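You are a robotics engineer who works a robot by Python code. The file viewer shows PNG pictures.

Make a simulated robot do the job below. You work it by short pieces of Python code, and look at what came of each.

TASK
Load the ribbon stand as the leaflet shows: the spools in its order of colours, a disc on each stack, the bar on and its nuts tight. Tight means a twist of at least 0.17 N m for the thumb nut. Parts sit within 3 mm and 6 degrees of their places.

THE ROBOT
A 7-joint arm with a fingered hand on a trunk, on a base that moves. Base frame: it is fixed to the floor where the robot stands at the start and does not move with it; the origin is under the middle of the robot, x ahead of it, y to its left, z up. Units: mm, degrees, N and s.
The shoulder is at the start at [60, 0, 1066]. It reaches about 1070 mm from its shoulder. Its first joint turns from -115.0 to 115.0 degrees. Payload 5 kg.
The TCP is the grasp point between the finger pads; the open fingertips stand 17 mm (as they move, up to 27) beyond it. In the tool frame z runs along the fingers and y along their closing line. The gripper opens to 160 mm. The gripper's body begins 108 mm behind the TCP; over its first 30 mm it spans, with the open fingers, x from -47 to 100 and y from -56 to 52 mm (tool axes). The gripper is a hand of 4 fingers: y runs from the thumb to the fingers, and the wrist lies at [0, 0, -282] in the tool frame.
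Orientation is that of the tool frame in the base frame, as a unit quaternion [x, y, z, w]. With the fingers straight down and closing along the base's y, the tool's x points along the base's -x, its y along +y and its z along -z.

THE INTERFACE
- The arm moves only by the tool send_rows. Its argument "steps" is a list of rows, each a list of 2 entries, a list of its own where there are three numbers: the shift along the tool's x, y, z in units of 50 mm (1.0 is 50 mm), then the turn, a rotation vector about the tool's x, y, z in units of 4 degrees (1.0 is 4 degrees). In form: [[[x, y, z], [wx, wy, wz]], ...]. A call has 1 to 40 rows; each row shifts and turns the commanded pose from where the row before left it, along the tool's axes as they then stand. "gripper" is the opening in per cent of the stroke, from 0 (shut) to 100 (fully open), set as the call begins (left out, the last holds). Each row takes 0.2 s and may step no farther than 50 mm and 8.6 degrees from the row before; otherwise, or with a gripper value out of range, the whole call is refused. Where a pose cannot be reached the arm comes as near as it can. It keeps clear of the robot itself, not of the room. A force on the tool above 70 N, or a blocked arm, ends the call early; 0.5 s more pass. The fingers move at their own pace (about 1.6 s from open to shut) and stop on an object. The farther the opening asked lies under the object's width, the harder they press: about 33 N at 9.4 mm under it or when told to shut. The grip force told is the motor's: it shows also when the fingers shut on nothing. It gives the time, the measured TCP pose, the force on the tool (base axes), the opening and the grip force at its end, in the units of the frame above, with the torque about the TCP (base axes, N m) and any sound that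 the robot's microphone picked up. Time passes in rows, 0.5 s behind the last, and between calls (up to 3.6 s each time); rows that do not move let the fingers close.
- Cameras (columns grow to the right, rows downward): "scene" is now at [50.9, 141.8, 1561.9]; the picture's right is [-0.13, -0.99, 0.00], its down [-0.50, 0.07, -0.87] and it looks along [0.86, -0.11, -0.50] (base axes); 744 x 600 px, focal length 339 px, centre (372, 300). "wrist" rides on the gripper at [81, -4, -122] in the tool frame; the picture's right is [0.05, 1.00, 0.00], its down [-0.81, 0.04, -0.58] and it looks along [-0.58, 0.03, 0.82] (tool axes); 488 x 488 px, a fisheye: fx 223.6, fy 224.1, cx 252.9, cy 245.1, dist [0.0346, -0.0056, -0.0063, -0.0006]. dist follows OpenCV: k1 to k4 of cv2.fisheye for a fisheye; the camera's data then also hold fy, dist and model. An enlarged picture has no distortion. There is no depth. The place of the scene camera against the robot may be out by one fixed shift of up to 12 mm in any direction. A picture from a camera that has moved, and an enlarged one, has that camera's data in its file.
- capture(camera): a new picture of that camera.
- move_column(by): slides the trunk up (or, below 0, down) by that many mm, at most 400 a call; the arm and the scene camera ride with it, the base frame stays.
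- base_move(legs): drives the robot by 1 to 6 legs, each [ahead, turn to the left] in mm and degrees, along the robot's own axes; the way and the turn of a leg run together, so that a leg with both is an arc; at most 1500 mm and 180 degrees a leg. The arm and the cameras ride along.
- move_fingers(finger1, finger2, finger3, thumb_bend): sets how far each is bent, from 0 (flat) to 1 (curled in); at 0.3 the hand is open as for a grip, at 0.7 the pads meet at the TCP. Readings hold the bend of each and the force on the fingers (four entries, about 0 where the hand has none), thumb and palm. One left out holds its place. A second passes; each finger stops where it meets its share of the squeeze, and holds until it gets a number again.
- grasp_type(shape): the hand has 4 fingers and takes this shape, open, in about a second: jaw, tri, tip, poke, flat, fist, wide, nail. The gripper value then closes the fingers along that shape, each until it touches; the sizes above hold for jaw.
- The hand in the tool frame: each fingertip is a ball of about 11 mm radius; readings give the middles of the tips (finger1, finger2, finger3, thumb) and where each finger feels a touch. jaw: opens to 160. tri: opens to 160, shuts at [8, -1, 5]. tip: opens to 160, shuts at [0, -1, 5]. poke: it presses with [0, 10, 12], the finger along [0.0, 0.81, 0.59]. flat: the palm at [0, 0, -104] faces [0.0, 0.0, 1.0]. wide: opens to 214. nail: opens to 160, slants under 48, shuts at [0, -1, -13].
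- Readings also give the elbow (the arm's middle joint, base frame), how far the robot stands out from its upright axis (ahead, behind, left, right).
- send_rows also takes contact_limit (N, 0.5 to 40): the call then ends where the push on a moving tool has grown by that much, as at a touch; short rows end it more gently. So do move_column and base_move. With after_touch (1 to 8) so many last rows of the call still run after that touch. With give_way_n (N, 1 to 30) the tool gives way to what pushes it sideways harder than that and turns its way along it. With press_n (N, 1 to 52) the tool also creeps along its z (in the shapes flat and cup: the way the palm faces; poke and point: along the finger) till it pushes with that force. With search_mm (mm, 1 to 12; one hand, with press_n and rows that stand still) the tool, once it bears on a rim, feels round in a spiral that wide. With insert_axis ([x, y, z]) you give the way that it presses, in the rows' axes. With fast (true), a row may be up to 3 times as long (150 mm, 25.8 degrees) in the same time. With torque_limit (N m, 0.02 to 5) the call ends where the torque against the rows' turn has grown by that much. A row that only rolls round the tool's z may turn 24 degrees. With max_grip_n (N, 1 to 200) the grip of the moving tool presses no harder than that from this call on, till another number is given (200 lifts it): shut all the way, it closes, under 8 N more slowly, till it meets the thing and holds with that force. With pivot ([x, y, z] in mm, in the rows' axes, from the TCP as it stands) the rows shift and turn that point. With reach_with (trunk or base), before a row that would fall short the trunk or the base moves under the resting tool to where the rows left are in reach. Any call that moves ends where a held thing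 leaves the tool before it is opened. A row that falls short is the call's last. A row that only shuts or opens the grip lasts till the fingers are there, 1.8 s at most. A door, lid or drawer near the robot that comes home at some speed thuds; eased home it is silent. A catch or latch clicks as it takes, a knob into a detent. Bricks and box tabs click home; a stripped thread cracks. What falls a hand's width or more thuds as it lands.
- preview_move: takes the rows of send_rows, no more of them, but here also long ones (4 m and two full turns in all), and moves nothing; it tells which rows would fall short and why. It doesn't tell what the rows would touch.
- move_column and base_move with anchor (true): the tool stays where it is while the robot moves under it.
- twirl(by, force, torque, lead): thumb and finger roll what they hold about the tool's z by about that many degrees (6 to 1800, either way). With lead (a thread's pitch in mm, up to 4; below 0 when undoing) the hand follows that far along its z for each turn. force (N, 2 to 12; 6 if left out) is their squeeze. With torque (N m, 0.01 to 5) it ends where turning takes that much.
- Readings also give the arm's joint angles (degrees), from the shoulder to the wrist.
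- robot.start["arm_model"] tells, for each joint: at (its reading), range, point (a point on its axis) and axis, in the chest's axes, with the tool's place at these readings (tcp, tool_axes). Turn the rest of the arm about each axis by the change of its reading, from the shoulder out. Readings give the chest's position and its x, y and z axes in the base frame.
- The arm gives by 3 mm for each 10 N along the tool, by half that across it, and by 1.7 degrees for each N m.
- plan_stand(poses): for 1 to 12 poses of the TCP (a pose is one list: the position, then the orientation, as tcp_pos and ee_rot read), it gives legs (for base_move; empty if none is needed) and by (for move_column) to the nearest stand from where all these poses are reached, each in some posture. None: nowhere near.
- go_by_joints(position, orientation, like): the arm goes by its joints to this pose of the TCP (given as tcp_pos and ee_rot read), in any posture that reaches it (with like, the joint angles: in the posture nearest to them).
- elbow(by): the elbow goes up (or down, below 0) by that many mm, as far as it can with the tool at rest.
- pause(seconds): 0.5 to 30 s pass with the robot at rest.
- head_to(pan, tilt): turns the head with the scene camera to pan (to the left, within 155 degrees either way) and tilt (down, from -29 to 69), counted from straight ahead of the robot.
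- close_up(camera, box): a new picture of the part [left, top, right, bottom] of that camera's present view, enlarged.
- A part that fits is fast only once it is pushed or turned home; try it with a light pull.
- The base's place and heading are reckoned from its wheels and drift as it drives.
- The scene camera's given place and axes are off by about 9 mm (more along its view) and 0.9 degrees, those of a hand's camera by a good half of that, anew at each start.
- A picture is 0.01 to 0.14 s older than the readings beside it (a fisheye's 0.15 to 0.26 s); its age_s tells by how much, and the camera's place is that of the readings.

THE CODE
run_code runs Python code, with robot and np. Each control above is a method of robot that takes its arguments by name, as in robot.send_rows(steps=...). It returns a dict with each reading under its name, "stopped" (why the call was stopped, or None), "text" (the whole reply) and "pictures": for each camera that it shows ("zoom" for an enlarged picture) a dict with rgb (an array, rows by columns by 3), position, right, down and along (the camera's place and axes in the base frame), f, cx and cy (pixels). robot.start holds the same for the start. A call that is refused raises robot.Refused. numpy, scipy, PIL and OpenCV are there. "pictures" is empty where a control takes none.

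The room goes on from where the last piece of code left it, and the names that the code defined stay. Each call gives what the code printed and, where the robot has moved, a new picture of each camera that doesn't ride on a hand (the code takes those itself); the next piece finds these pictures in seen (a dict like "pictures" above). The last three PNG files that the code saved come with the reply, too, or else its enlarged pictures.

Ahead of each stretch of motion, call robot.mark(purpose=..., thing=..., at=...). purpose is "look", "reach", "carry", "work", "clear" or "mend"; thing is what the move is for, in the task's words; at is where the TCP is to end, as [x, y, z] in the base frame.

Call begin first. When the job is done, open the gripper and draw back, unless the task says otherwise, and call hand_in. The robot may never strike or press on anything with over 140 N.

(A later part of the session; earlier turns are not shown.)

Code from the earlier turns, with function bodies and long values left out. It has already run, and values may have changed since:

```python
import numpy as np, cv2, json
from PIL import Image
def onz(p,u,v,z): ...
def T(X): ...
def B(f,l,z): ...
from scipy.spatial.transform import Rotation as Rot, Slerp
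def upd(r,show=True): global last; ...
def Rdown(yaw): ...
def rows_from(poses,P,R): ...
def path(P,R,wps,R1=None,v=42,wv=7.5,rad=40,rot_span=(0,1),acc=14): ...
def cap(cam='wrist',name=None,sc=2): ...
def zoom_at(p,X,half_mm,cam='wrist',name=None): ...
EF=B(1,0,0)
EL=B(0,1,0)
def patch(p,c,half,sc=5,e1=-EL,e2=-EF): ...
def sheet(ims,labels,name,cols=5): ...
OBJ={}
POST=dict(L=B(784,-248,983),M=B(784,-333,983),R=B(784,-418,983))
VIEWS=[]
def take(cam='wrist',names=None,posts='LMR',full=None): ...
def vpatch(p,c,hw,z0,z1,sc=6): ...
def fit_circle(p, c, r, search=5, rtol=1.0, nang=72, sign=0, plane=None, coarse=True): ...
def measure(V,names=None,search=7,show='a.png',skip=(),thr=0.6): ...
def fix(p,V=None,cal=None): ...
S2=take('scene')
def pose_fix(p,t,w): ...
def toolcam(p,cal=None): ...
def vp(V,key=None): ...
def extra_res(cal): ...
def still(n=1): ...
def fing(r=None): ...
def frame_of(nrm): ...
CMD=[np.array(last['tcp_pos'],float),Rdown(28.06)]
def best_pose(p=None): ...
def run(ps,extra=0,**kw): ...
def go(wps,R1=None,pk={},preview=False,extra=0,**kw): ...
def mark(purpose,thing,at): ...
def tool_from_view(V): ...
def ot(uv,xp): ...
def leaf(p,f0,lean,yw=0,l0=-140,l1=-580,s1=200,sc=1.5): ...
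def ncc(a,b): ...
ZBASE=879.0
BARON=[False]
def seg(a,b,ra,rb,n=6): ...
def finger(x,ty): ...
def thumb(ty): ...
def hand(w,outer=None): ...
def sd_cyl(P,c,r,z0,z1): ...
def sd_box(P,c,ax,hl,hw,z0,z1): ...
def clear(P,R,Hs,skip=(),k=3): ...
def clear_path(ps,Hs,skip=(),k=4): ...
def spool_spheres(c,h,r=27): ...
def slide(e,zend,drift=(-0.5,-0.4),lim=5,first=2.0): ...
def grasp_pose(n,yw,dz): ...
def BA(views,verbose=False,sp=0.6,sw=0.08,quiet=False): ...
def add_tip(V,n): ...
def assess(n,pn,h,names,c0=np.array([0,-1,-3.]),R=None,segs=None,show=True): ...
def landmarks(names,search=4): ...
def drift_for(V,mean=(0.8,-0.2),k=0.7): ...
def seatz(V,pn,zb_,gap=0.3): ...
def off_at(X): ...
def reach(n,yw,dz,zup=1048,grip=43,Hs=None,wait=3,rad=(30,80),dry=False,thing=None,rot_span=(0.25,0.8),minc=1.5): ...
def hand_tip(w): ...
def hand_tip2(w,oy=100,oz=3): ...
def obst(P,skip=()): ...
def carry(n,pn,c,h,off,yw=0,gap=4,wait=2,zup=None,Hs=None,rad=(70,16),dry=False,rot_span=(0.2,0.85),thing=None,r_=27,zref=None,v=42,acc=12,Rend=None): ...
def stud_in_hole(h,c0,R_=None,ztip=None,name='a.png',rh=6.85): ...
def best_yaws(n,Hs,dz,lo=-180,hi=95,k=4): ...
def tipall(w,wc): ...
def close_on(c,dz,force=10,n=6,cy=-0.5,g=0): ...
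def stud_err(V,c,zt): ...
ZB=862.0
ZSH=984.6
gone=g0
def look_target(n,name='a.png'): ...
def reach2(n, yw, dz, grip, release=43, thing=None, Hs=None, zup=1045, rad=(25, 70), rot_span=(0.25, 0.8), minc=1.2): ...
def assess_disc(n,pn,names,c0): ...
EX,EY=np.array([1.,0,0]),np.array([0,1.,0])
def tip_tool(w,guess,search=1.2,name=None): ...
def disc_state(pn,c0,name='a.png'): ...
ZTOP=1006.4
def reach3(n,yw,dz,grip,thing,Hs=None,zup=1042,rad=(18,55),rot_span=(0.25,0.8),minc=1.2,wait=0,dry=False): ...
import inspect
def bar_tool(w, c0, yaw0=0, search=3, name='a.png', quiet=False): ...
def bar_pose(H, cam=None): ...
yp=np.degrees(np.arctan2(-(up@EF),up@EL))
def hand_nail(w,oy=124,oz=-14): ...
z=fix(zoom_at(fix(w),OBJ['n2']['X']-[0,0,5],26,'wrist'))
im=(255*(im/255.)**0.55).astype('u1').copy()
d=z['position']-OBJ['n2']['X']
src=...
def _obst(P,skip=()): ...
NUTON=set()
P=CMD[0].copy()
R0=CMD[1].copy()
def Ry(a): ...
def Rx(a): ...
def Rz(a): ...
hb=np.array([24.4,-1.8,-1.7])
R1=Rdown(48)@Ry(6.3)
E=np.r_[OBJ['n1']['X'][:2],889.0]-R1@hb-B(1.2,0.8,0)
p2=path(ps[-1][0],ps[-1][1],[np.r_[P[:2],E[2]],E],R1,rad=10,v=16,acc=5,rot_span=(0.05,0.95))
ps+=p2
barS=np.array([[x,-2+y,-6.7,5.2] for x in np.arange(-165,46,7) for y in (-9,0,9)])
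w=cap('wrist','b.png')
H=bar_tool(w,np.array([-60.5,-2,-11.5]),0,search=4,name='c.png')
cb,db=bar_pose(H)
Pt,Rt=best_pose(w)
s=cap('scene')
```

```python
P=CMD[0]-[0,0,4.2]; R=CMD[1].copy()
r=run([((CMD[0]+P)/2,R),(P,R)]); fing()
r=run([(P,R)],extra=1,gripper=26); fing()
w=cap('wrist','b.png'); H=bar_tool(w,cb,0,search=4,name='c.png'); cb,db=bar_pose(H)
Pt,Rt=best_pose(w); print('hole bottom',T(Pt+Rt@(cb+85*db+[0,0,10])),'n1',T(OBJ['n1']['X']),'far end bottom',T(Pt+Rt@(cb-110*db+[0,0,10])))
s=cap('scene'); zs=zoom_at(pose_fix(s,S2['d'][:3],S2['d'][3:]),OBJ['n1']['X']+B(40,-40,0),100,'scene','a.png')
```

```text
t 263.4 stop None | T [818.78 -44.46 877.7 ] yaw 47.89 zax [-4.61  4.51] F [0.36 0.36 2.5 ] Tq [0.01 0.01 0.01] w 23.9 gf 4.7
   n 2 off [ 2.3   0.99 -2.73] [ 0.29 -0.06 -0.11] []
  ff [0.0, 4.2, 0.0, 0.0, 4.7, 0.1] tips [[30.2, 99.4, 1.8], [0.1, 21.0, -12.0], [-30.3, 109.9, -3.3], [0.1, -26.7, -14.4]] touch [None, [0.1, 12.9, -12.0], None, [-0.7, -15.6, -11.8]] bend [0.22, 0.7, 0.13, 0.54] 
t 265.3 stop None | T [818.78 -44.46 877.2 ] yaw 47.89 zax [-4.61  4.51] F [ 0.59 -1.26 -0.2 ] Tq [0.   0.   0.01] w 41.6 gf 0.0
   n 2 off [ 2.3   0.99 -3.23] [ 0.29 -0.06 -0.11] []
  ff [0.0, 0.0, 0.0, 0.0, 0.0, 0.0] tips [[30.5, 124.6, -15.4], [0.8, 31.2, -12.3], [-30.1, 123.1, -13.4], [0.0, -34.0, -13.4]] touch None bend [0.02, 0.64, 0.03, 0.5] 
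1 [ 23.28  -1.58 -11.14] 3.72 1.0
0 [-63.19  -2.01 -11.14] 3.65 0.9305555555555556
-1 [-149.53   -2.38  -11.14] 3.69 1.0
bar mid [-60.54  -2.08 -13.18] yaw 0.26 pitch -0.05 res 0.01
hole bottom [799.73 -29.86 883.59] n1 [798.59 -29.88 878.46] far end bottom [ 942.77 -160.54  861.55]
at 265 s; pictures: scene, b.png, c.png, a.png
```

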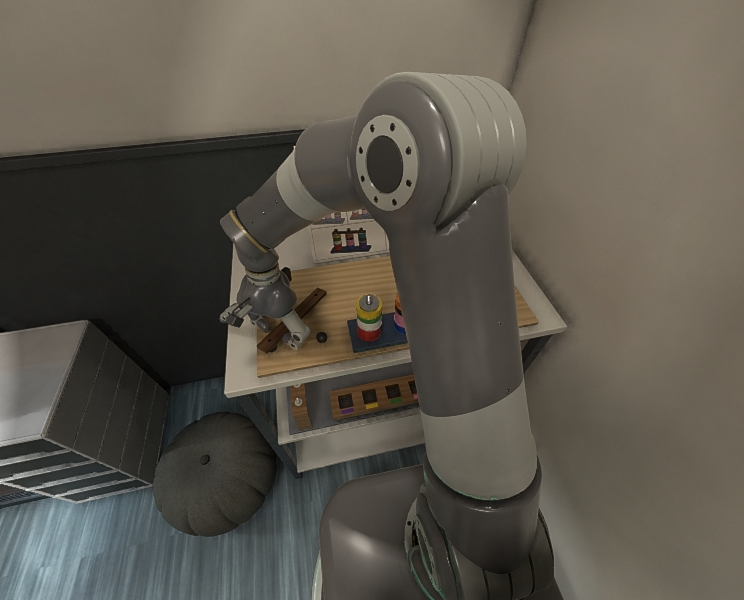

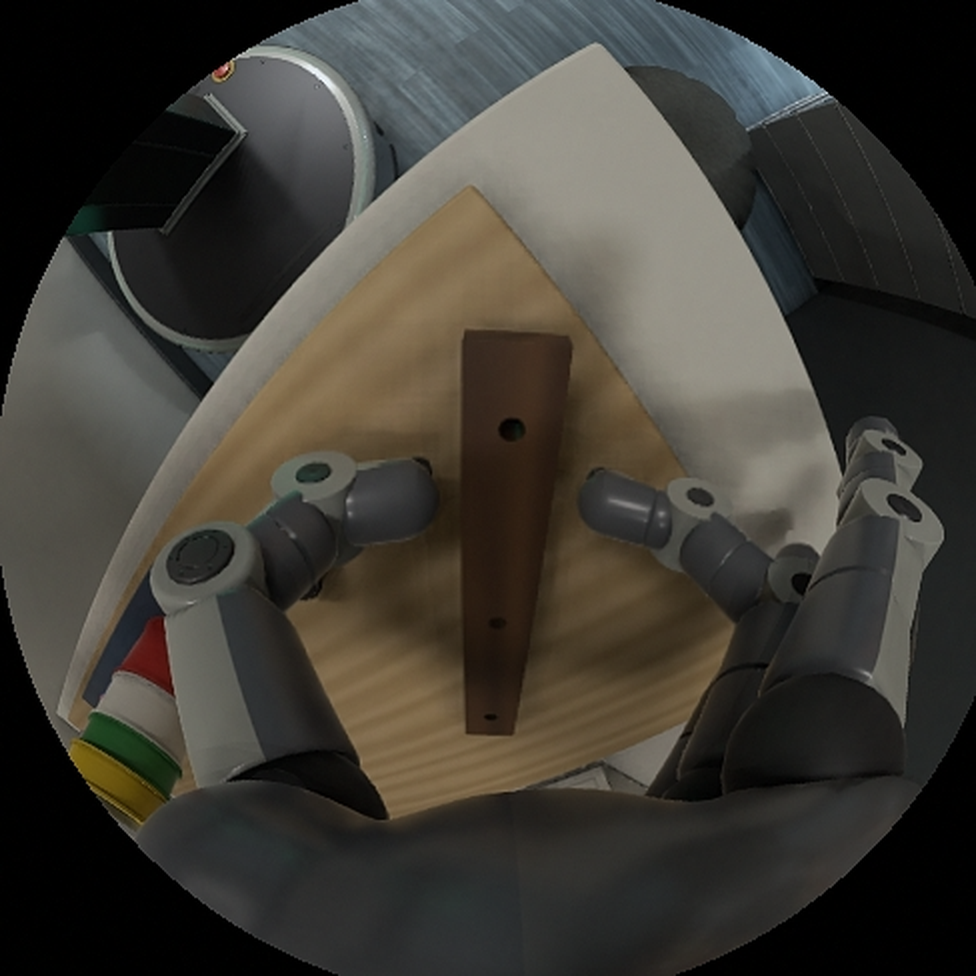

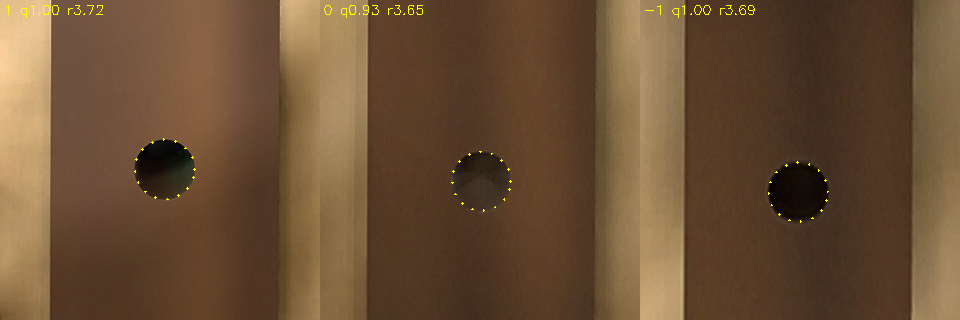

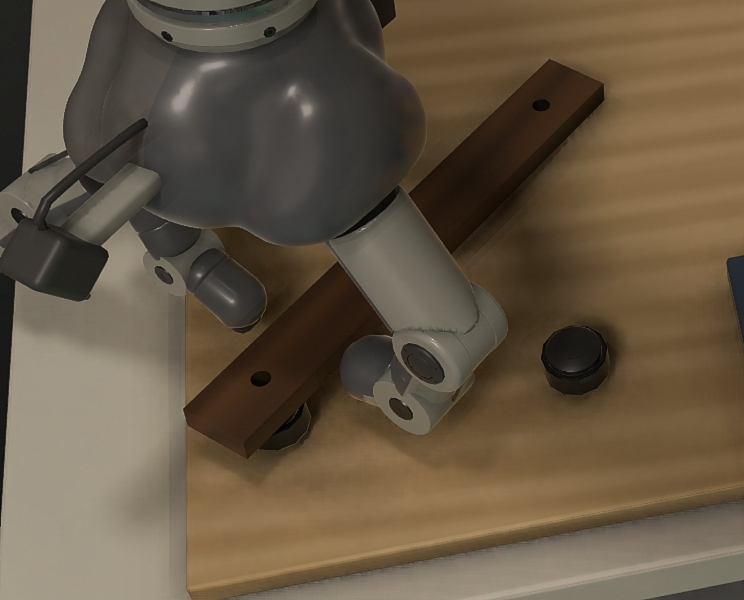

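```python
P0=CMD[0].copy(); R0=CMD[1].copy(); R=R0@Rz(0.26)
G=P0+R0@np.array([-60.5,-0.1,-14.2]); U=G+[0,0,25]
mark('mend','bar',G)
ps=path(P0,R0,[P0+(U-P0)*[0.3,0.3,0.8],U],R,rad=20,acc=12)
print(clear_path(ps,hand_nail(41),(),4),clear(U,R,hand(160)),clear(U,R,hand(100)),clear(G,R,hand(46)))
r=run(ps)
r=upd(robot.grasp_type(shape='jaw')); fing()
ps=[(U+(G-U)*f,R) for f in (0,0,0.05,0.15,0.35,0.6,0.8,0.88)]
r=run(ps,extra=1,gripper=28); fing()
w=cap('wrist','b.png'); H=bar_tool(w,np.array([0,-2,4.0]),0,search=4,name='c.png'); cb,db=bar_pose(H)
```

```text
[(18.7, 'board'), (23.0, 'n1'), (35.7, 'n2'), (57.1, 'stackL')] [(13.1, 'n2'), (29.0, 'board'), (45.8, 'base')] [(17.6, 'n2'), (29.0, 'board'), (65.7, 'n1')] [(4.0, 'board'), (23.4, 'n2'), (41.6, 'n1')]
t 266.7 stop None | T [864.68 -86.8  909.7 ] yaw 47.89 zax [-4.7   4.58] F [ 0.06  0.44 -0.5 ] Tq [0. 0. 0.] w 41.6 gf 0.0
   n 5 off [ 2.43  0.01 -3.21] [0.38 0.01 0.15] []
t 267.6 stop None | T [864.49 -86.91 909.6 ] yaw 47.89 zax [-4.61  4.51] F [ 0.19 -0.25  0.2 ] Tq [ 0.04 -0.   -0.01] w 159.1 gf 0.1
  ff [0.0, 0.1, 0.0, 0.0, 0.0, 0.0] tips [[29.7, 91.1, 6.2], [0.3, 89.8, 7.0], [-29.8, 90.6, 6.5], [-0.6, -89.0, 5.5]] touch None bend [0.3, 0.3, 0.29, 0.32] 
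t 271.8 stop None | T [864.19 -86.46 888.4 ] yaw 47.89 zax [-4.61  4.51] F [0.56 0.1  0.3 ] Tq [0. 0. 0.] w 45.1 gf 0.0
   n 9 off [ 1.93  0.34 -2.51] [ 0.31 -0.08  0.15] []
  ff [0.1, 0.0, 0.0, 0.0, 0.1, 0.0] tips [[30.2, 32.9, 5.8], [0.2, 33.0, 6.5], [-30.3, 31.4, 6.3], [0.3, -35.3, 4.1]] touch None bend [0.59, 0.59, 0.59, 0.59] 
1 [84.58 -1.04  4.  ] 3.64 0.8472222222222222
0 [-0.38 -1.29  4.  ] 3.54 0.7083333333333334
-1 [-85.31  -1.69   4.  ] 3.65 1.0
bar mid [-0.35 -1.34  3.96] yaw 0.22 pitch -0.01 res 0.05
at 272 s; pictures: scene, b.png, c.png
```

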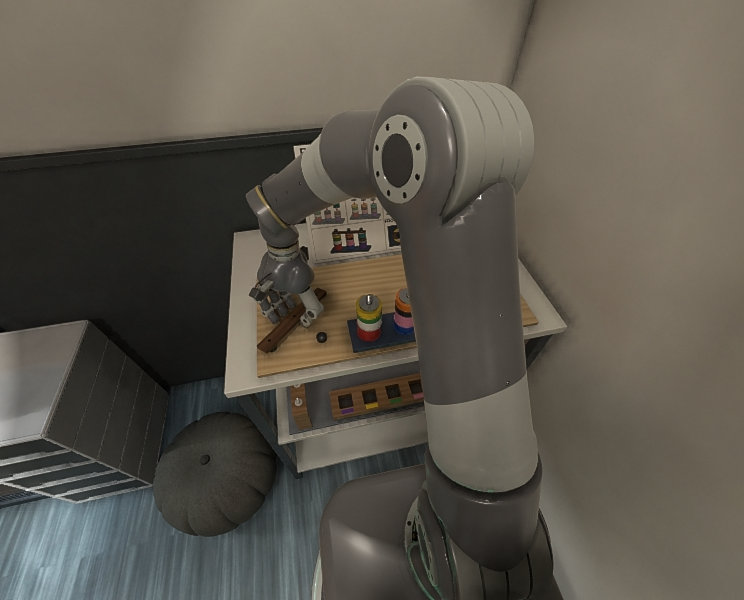

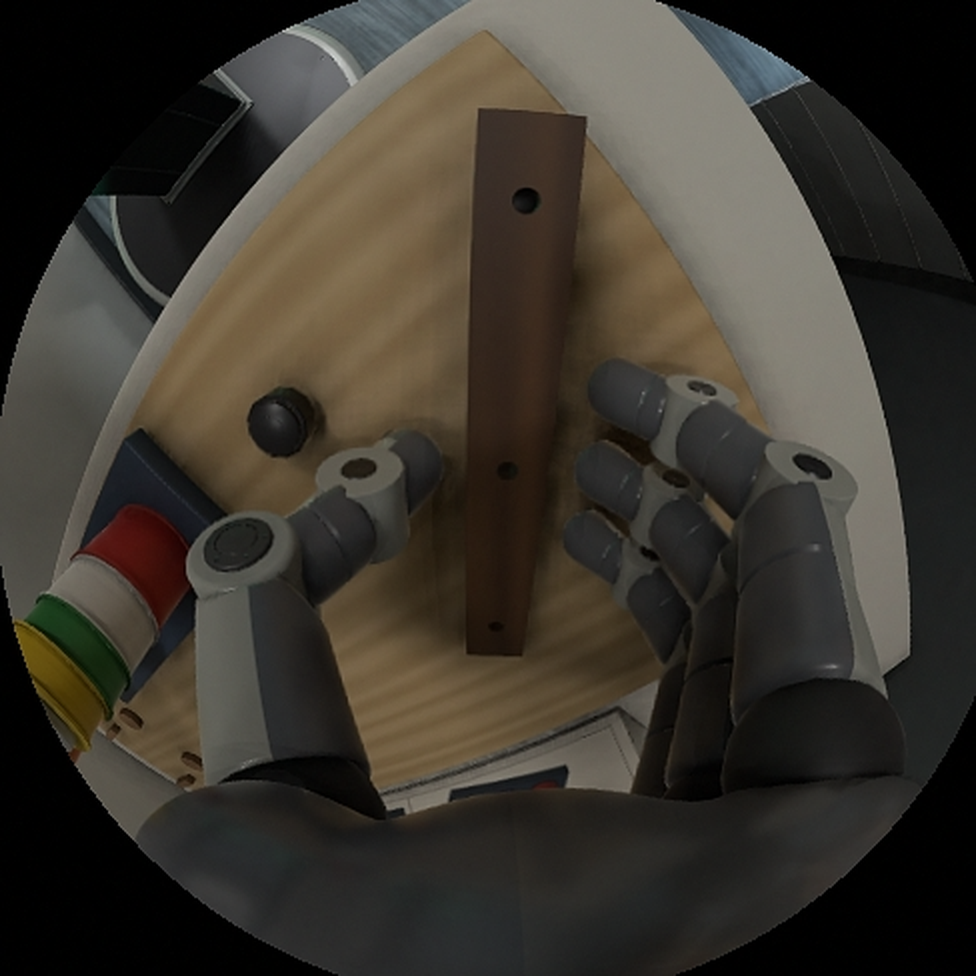

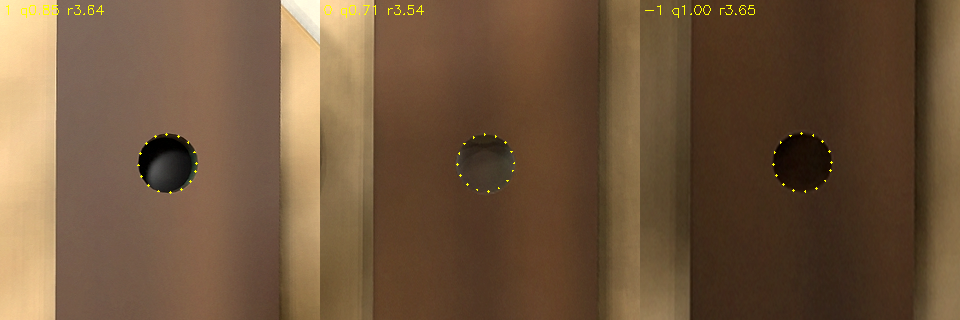

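```python
P=CMD[0]+CMD[1]@np.array([-0.3,0.3,3.6]); R=CMD[1].copy()
mark('reach','bar',P)
r=run([(P,R)]); fing()
r=run([(P,R)],extra=8,gripper=0,max_grip_n=12); fing()
w=cap('wrist','b.png'); H=bar_tool(w,np.array([0,-2,0.5]),0,search=4,name='c.png'); cb,db=bar_pose(H)
```

```text
t 272.2 stop None | T [864.18 -86.82 884.5 ] yaw 47.90 zax [-4.68  4.42] F [-1.24  0.49 -0.7 ] Tq [-0.04 -0.01  0.03] w 45.1 gf 0.1
   n 1 off [ 1.8 -0.3 -2.8] [ 0.22 -0.01  0.15] []
  ff [0.1, 0.0, 0.0, 0.0, 0.1, 0.0] tips [[30.2, 32.9, 5.8], [0.2, 33.0, 6.5], [-30.3, 31.4, 6.3], [0.3, -35.3, 4.1]] touch None bend [0.59, 0.59, 0.59, 0.59] 
t 275.0 stop None | T [864.18 -86.82 884.8 ] yaw 47.89 zax [-4.61  4.51] F [-0.3   0.09  0.3 ] Tq [-0.02  0.01 -0.01] w 24.0 gf 12.5
   n 9 off [ 1.8 -0.3 -2.5] [ 0.31 -0.08  0.15] []
  ff [3.8, 4.2, 3.0, 0.0, 10.8, 0.0] tips [[29.8, 20.6, 6.0], [0.0, 20.9, 6.4], [-30.9, 22.0, 5.7], [-0.7, -25.5, 4.4]] touch [[30.1, 11.6, 5.7], [0.3, 13.4, 5.8], [-30.2, 13.6, 6.4], [0.4, -15.6, 4.2]] bend [0.65, 0.65, 0.65, 0.63] 
1 [84.88 -2.54  0.5 ] 3.67 0.9166666666666666
0 [-0.61 -1.77  0.5 ] 3.53 0.6527777777777778
-1 [-86.29  -1.18   0.5 ] 3.68 1.0
bar mid [-0.06 -1.87 -0.32] yaw -0.45 pitch 0.09 res 0.05
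at 275 s; pictures: scene, b.png, c.png
```

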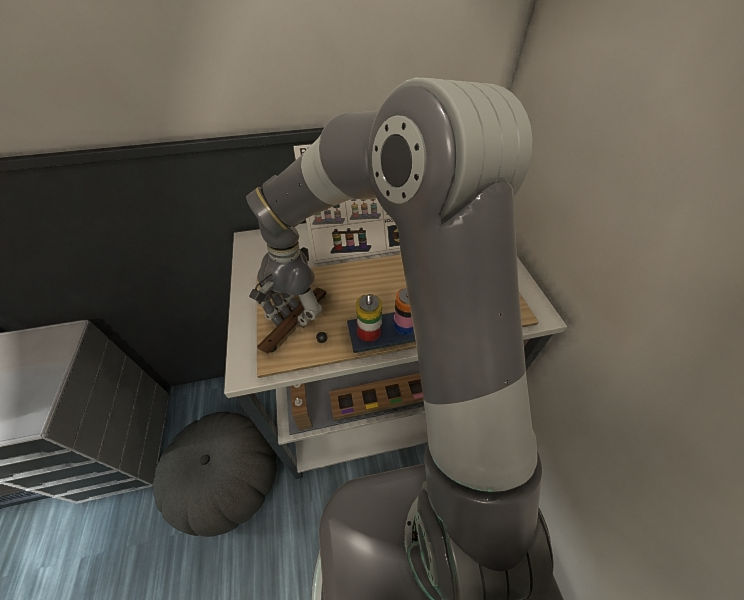

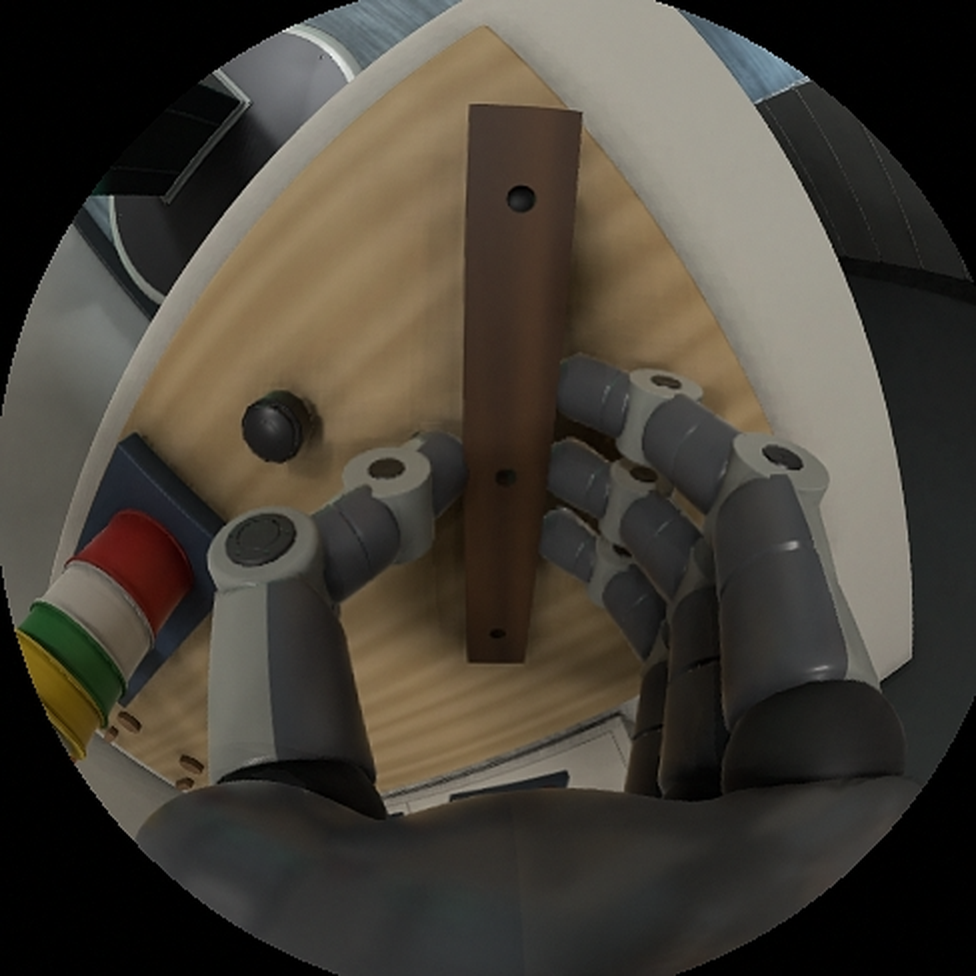

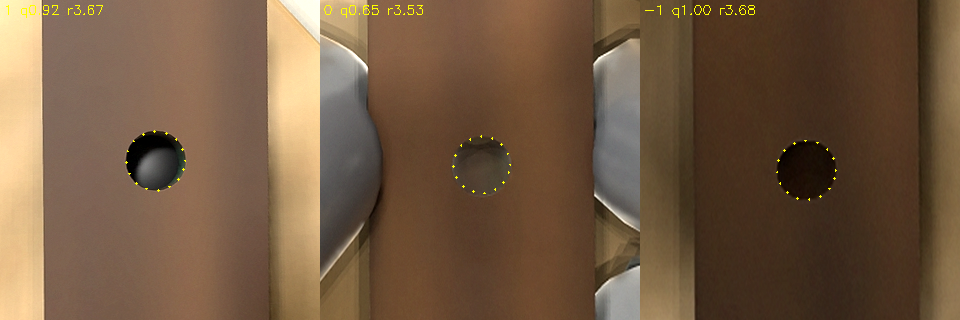

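```python
CMD[0]=CMD[0]-[0,0,1.0]
R=Rdown(yp)@Rz(0.45)
E=POST['M']-R@np.array([cb[0],cb[1],0])-B(1.0,0.3,0); E[2]=ZTOP+4.5+(cb[2]+10)
P=CMD[0]
ps=path(P,CMD[1],[[P[0],P[1],1048],[E[0],E[1],1048],E+[0,0,3]],R,rad=[95,20],rot_span=(0.12,0.8),acc=8,v=34)+[(E,R)]
barS=np.array([[x,cb[1]+y,cb[2]+5,7.1] for x in np.arange(-105,106,7) for y in (-9,0,9)])
cl=clear_path(ps[1:-2],np.r_[hand(24),barS],('board','n1'),6); print(cl,len(ps)); print(robot.preview_move(steps=rows_from(ps,*CMD))['text'][:30])
assert cl[0][0]>3
mark('carry','bar onto the three posts',E-[0,0,20])
r=run(ps,extra=2); fing()
w=cap('wrist','b.png'); H=bar_tool(w,cb,-0.45,name='c.png'); cb4,db4=bar_pose(H)
Pt,Rt=best_pose(w)
for n in 'LMR': print(n,Rt.T@(np.r_[POST[n][:2],ZTOP]-Pt))
z=zoom_at(toolcam(w),cb+[85,0,10],12,'wrist'); Image.fromarray((255*(z['rgb']/255.)**0.6).astype('u1')).resize((732,732),Image.LANCZOS).save('a.png')
```

```text
[(12.8, 'postL'), (12.8, 'postM'), (12.8, 'postR'), (30.1, 'stackM'), (35.1, 'n2'), (35.2, 'stackL')] 17
every row is in reach
fingerti
t 278.9 stop None | T [ 788.93 -335.49 1017.6 ] yaw -0.61 zax [0.05 0.15] F [ 0.16 -0.47 -0.7 ] Tq [ 0.01  0.02 -0.01] w 24.0 gf 12.0
   n 19 off [ 0.38 -0.16 -2.98] [ 0.15 -0.05 -0.01] []
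  ff [3.5, 4.0, 3.0, 0.0, 10.6, 0.0] tips [[29.8, 20.6, 6.0], [0.0, 20.9, 6.4], [-30.9, 22.0, 5.7], [-0.7, -25.5, 4.4]] touch [[29.7, 12.1, 5.6], [0.3, 12.6, 5.5], [-29.6, 13.0, 6.2], [-0.5, -15.8, 3.8]] bend [0.65, 0.65, 0.65, 0.63] 
1 [84.75 -2.65 -0.32] 3.7 0.8194444444444444
0 [-0.26 -1.86 -0.32] 3.65 0.9027777777777778
-1 [-85.35  -1.11  -0.32] 3.65 1.0
bar mid [-0.18 -1.88 -0.45] yaw -0.52 pitch 0.04 res 0.01
L [86.19 -2.24 11.52]
M [ 1.26 -1.53 11.29]
R [-83.6   -0.85  11.06]
at 279 s; pictures: scene, b.png, c.png, a.png
```

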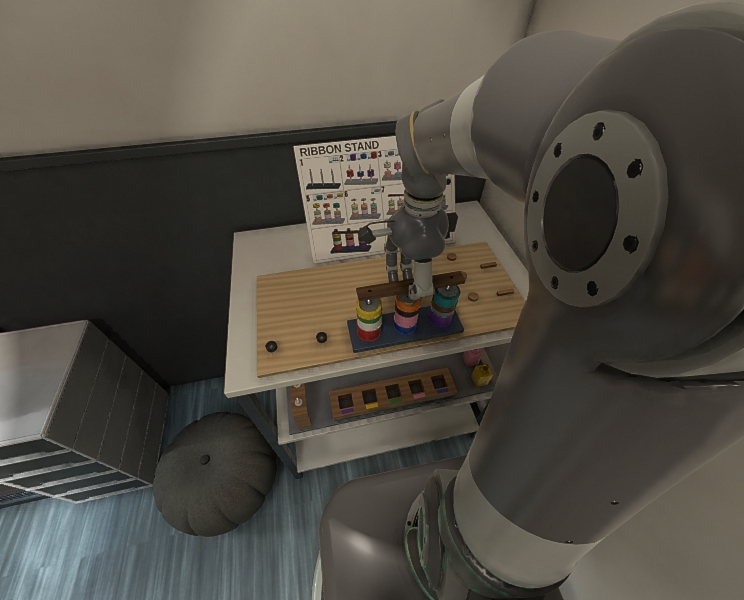

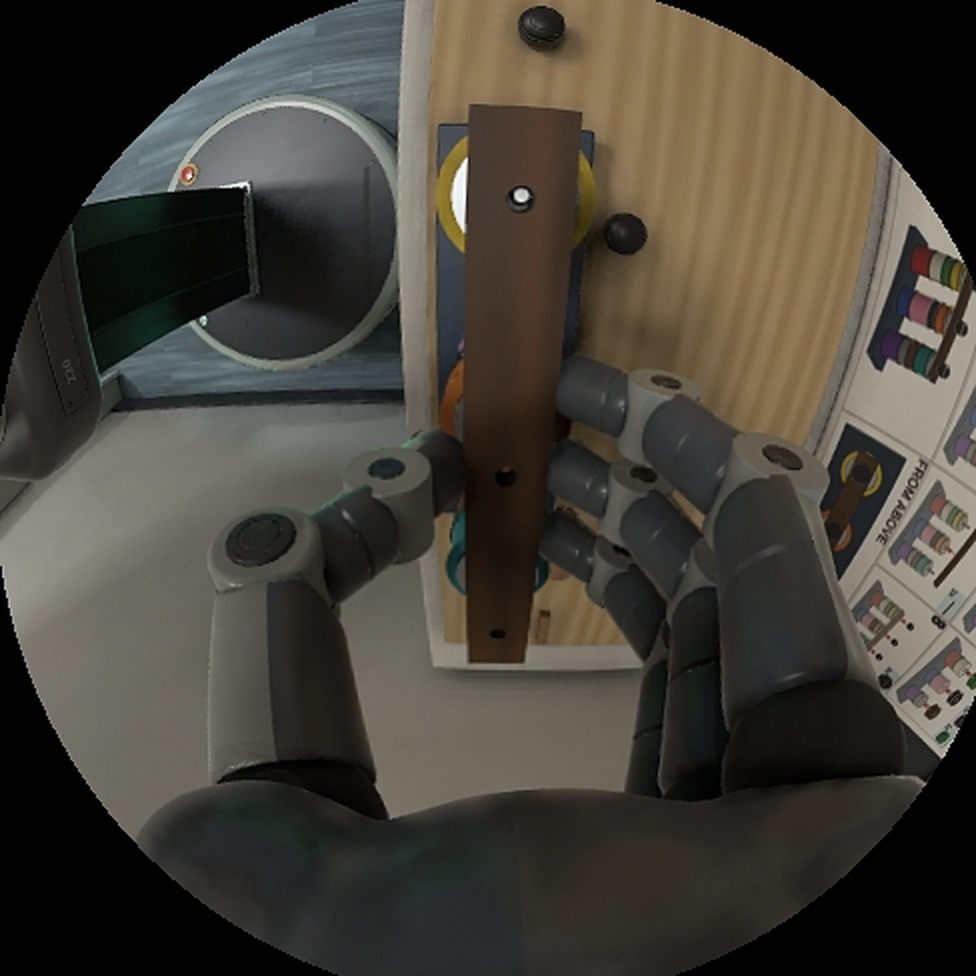

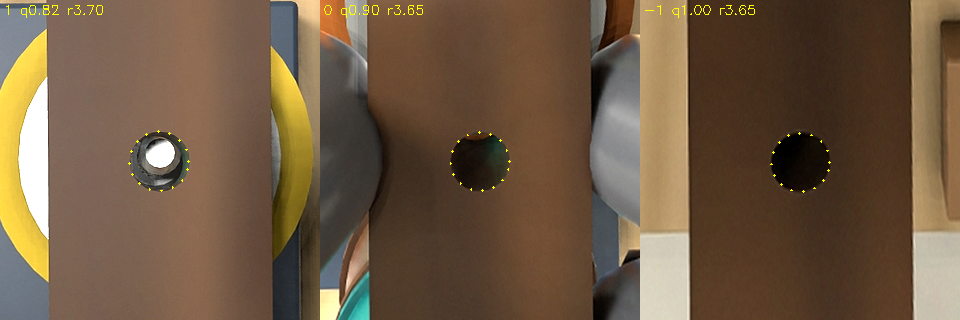

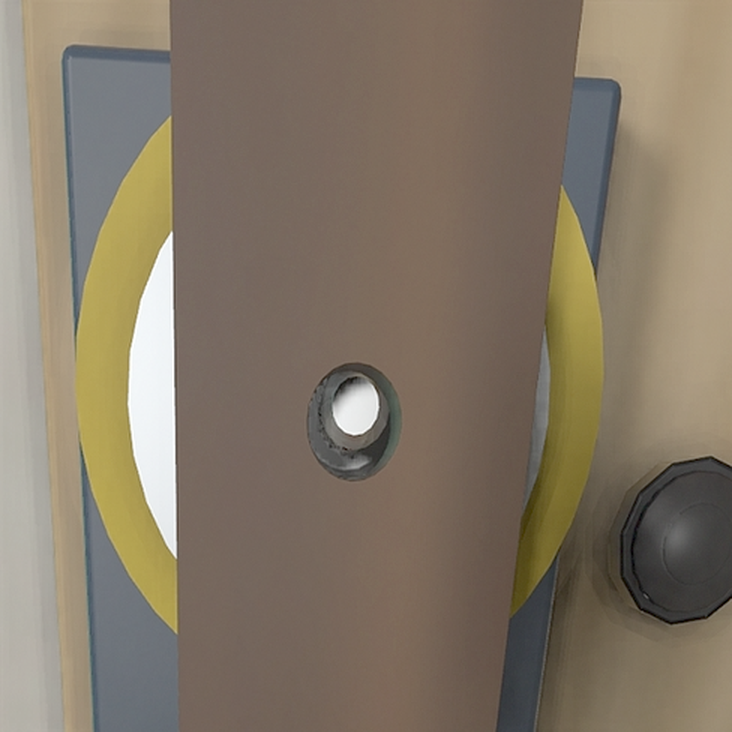

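```python
tw=toolcam(w); h1=cb4+85*db4
z=toolcam(zoom_at(tw,h1+[0,0,10],8))
im=patch(z,h1+[0,0,10],6,60,EY,-EX); im=(255*(im/255.)**0.5).astype('u1').copy()
c1,r1,q1,e1=fit_circle(z,h1+[0,-0.5,10],3.65,0.8,0.1,plane=(EX,EY)); print('bottom rim',c1,r1,q1)
cs,rs,qs,es=fit_circle(z,np.array([86.2,-2.3,12.0]),1.97,1.0,0.15,plane=(EX,EY)); print('stud',cs,rs,qs)
for c_,r_,col in((c1,r1,(255,255,0)),):
    for t in np.arange(0,6.28,0.2): cv2.circle(im,(int(359.5+((c_-h1)[1]+r_*np.cos(t))*60),int(359.5-((c_-h1)[0]+r_*np.sin(t))*60)),2,col,-1)
Image.fromarray(im).save('a.png')
# teal spool and disc R against the bar, now and in the earlier view from the left post
Vl=[V for V in VIEWS if 'tR' in V['z'] and 'tL' in V['z'] and 'tM' in V['z']][-1]
g=Rt.T@(np.r_[POST['R'][:2],979]-Pt); z=toolcam(zoom_at(tw,g,40)); im=patch(z,g,36,10,EY,-EX); im=(255*(im/255.)**0.6).astype('u1').copy()
for t in np.arange(0,6.28,0.1): cv2.circle(im,(int(359.5+268.8*np.cos(t)),int(359.5-268.8*np.sin(t))),1,(255,255,0),-1)
Image.fromarray(im).save('b.png')
V=take(names=['n2','n3'],posts=''); measure(V,show='c.png',search=2.5,thr=0.6)
for n,m in V['m'].items(): X=onz(vp(V,n),*m['uv'],OBJ[n]['X'][2]); print(n,T(X-OBJ[n]['X']))
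```

```text
bottom rim [84.32 -2.56  9.6 ] 3.3608297489060446 0.6944444444444444
stud [85.99 -1.95 12.  ] 1.7795486267314515 0.7916666666666666
n2 [ 0.69 -0.59  0.  ]
n3 [-2.39 -0.21  0.  ]
at 279 s; pictures: a.png, b.png, c.png
```

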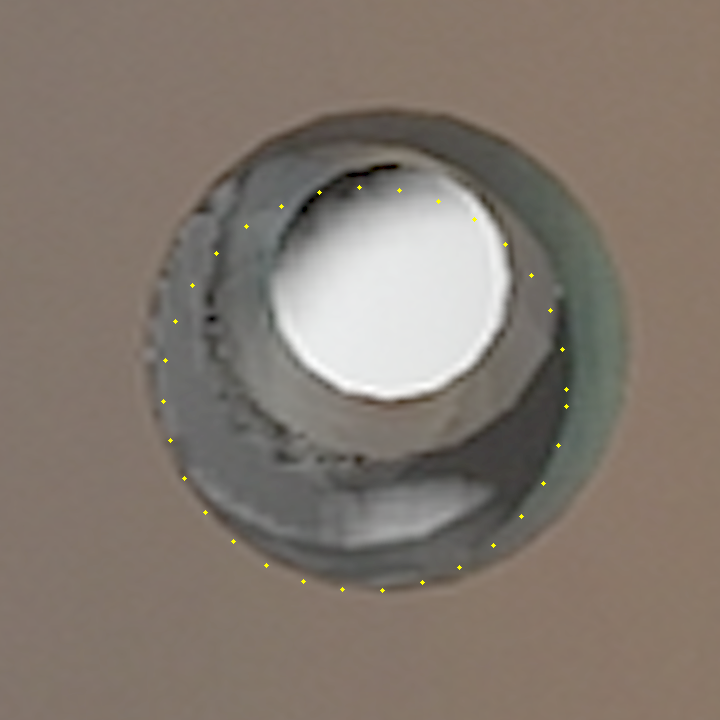

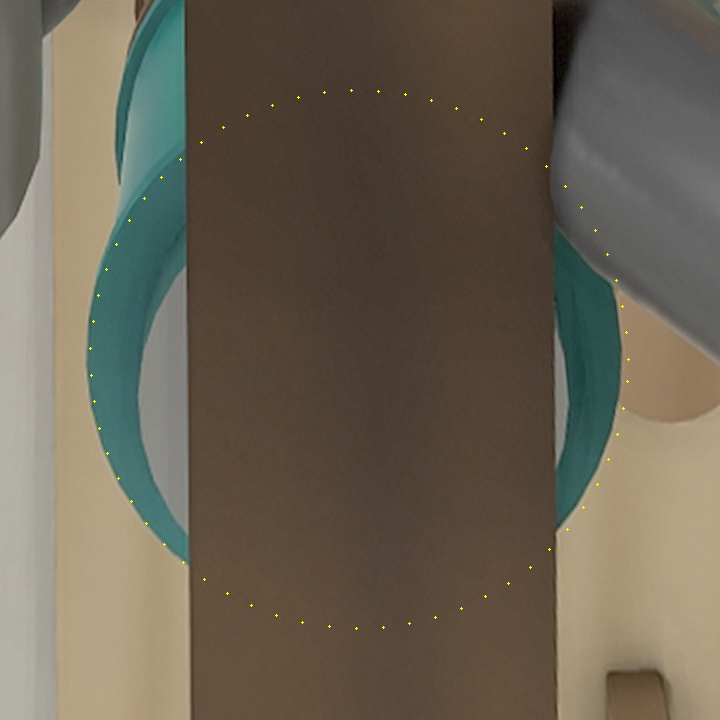

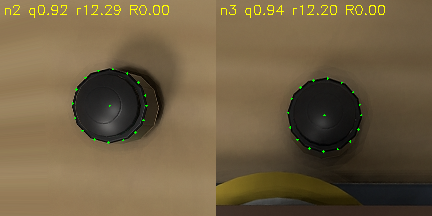

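```python
P=CMD[0]+CMD[1]@np.array([1.4,0.3,0.6]); R=CMD[1].copy()
r=run([(P,R)],extra=1)
def hole_view(name='a.png'):
    w=cap('wrist'); H=bar_tool(w,cb4,-0.5,name='c.png',quiet=True); c_,d_=bar_pose(H); tw=toolcam(w); h1=c_+85*d_
    z=toolcam(zoom_at(tw,h1+[0,0,10],8)); im=patch(z,h1+[0,0,10],6,60,EY,-EX); im=(255*(im/255.)**0.5).astype('u1').copy(); cv2.drawMarker(im,(349,360),(255,0,0),0,20,1)
    Pt,Rt=best_pose(w); g=Rt.T@(np.r_[POST['R'][:2],979]-Pt); print('by reading',[(Rt.T@(np.r_[POST[n][:2],ZTOP]-Pt)-(c_+k*85*d_+[0,-0.18,10])).round(2) for n,k in zip('LMR',(1,0,-1))])
    z=toolcam(zoom_at(tw,g,40)); im2=patch(z,g,36,10,EY,-EX); im2=(255*(im2/255.)**0.6).astype('u1').copy()
    for t in np.arange(0,6.28,0.1): cv2.circle(im2,(int(359.5+268.8*np.cos(t)),int(359.5-268.8*np.sin(t))),1,(255,255,0),-1)
    sheet([im,im2],['L hole','R'],name); return w
w=hole_view()
```

```text
t 279.4 stop None | T [ 789.72 -334.34 1017.2 ] yaw -0.61 zax [0. 0.] F [ 0.63 -0.31 -0.4 ] Tq [ 0.03  0.02 -0.01] w 24.0 gf 11.8
   n 2 off [ 0.86 -0.4  -2.78] [ 0.    0.   -0.01] []
bar mid [ 0.24 -1.93 -1.11] yaw -0.60 pitch -0.20 res 0.08
by reading [array([-0.77,  0.99,  2.72]), array([-0.71,  0.79,  2.37]), array([-0.57,  0.55,  2.03])]
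at 279 s; pictures: scene, c.png, a.png
```

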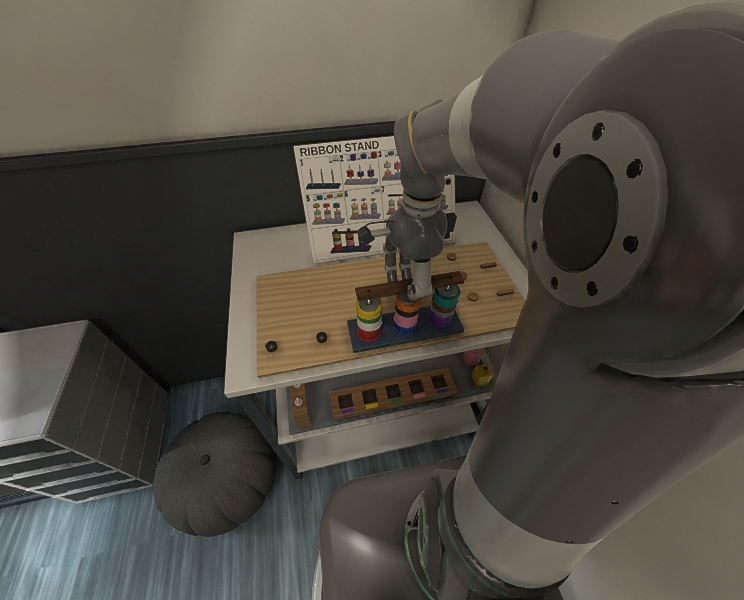

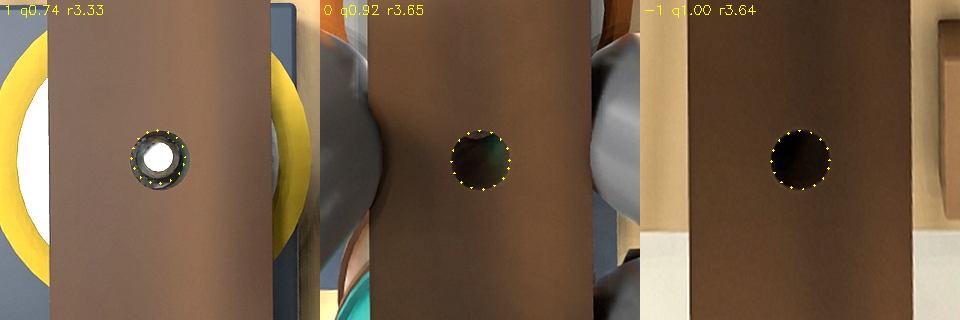

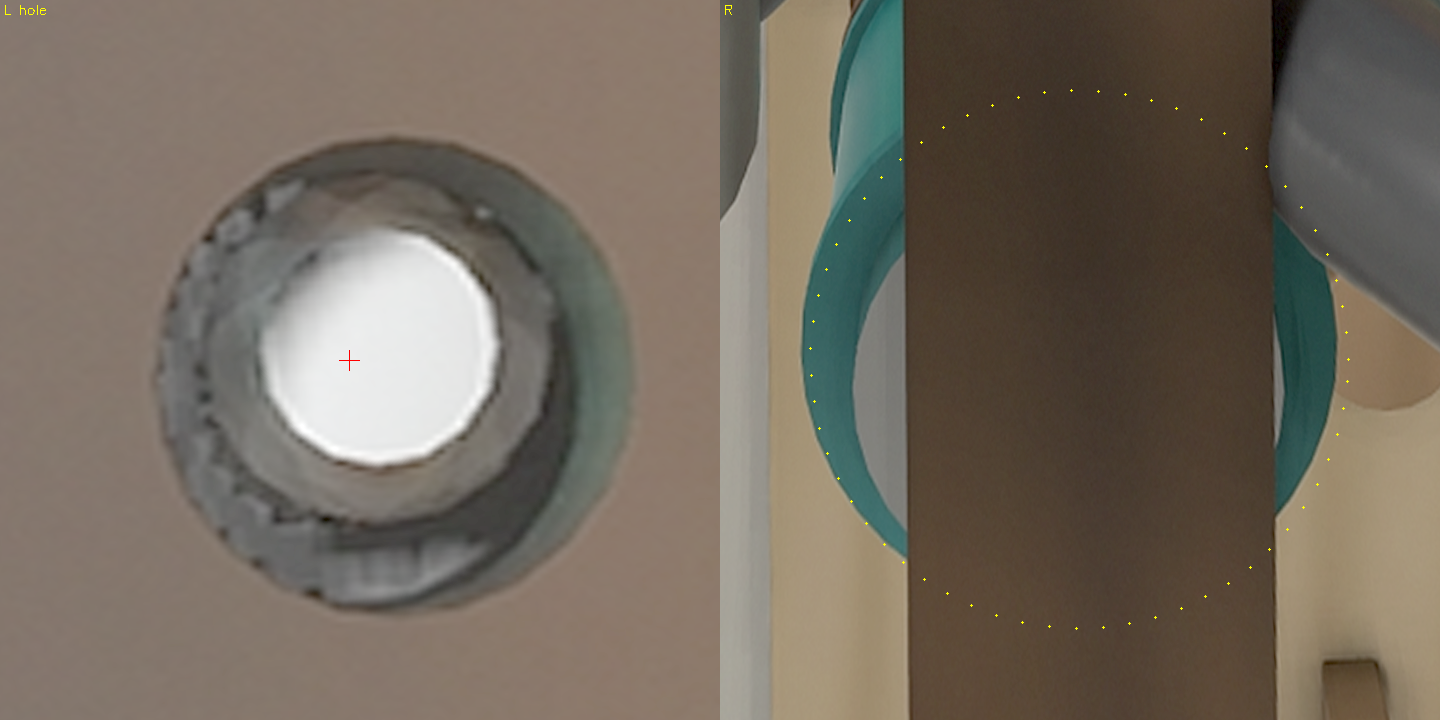

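```python
P=CMD[0]+CMD[1]@np.array([0.4,0,0]); R=CMD[1].copy()
r=run([(P-[0,0,z],R) for z in (0.5,2,4,6.5,9.5,12.5)],contact_limit=4); fing()
w=hole_view(); Image.fromarray(w['rgb']).resize((976,976),Image.LANCZOS).save('b.png')
```

```text
t 281.1 stop None | T [ 790.56 -334.18 1005.9 ] yaw -0.61 zax [0. 0.] F [-0.36 -0.36 -0.2 ] Tq [ 0.   -0.01 -0.02] w 24.0 gf 12.1
   n 6 off [ 1.69 -0.65 -1.58] [ 0.    0.   -0.01] []
  ff [3.7, 4.5, 2.7, 0.1, 11.3, 0.0] tips [[30.2, 20.5, 6.5], [0.0, 20.9, 6.4], [-29.9, 21.2, 6.5], [-0.1, -26.0, 3.9]] touch [[30.1, 12.1, 6.0], [-0.3, 11.7, 6.2], [-29.6, 13.2, 5.6], [0.2, -15.8, 3.7]] bend [0.65, 0.65, 0.65, 0.63] 
bar mid [-0.18 -2.4  -0.45] yaw -0.57 pitch -0.00 res 0.0
by reading [array([ -0.32,  -0.26, -10.35]), array([ -0.26,  -0.43, -10.45]), array([ -0.11,  -0.65, -10.55])]
at 281 s; pictures: scene, c.png, a.png, b.png
```

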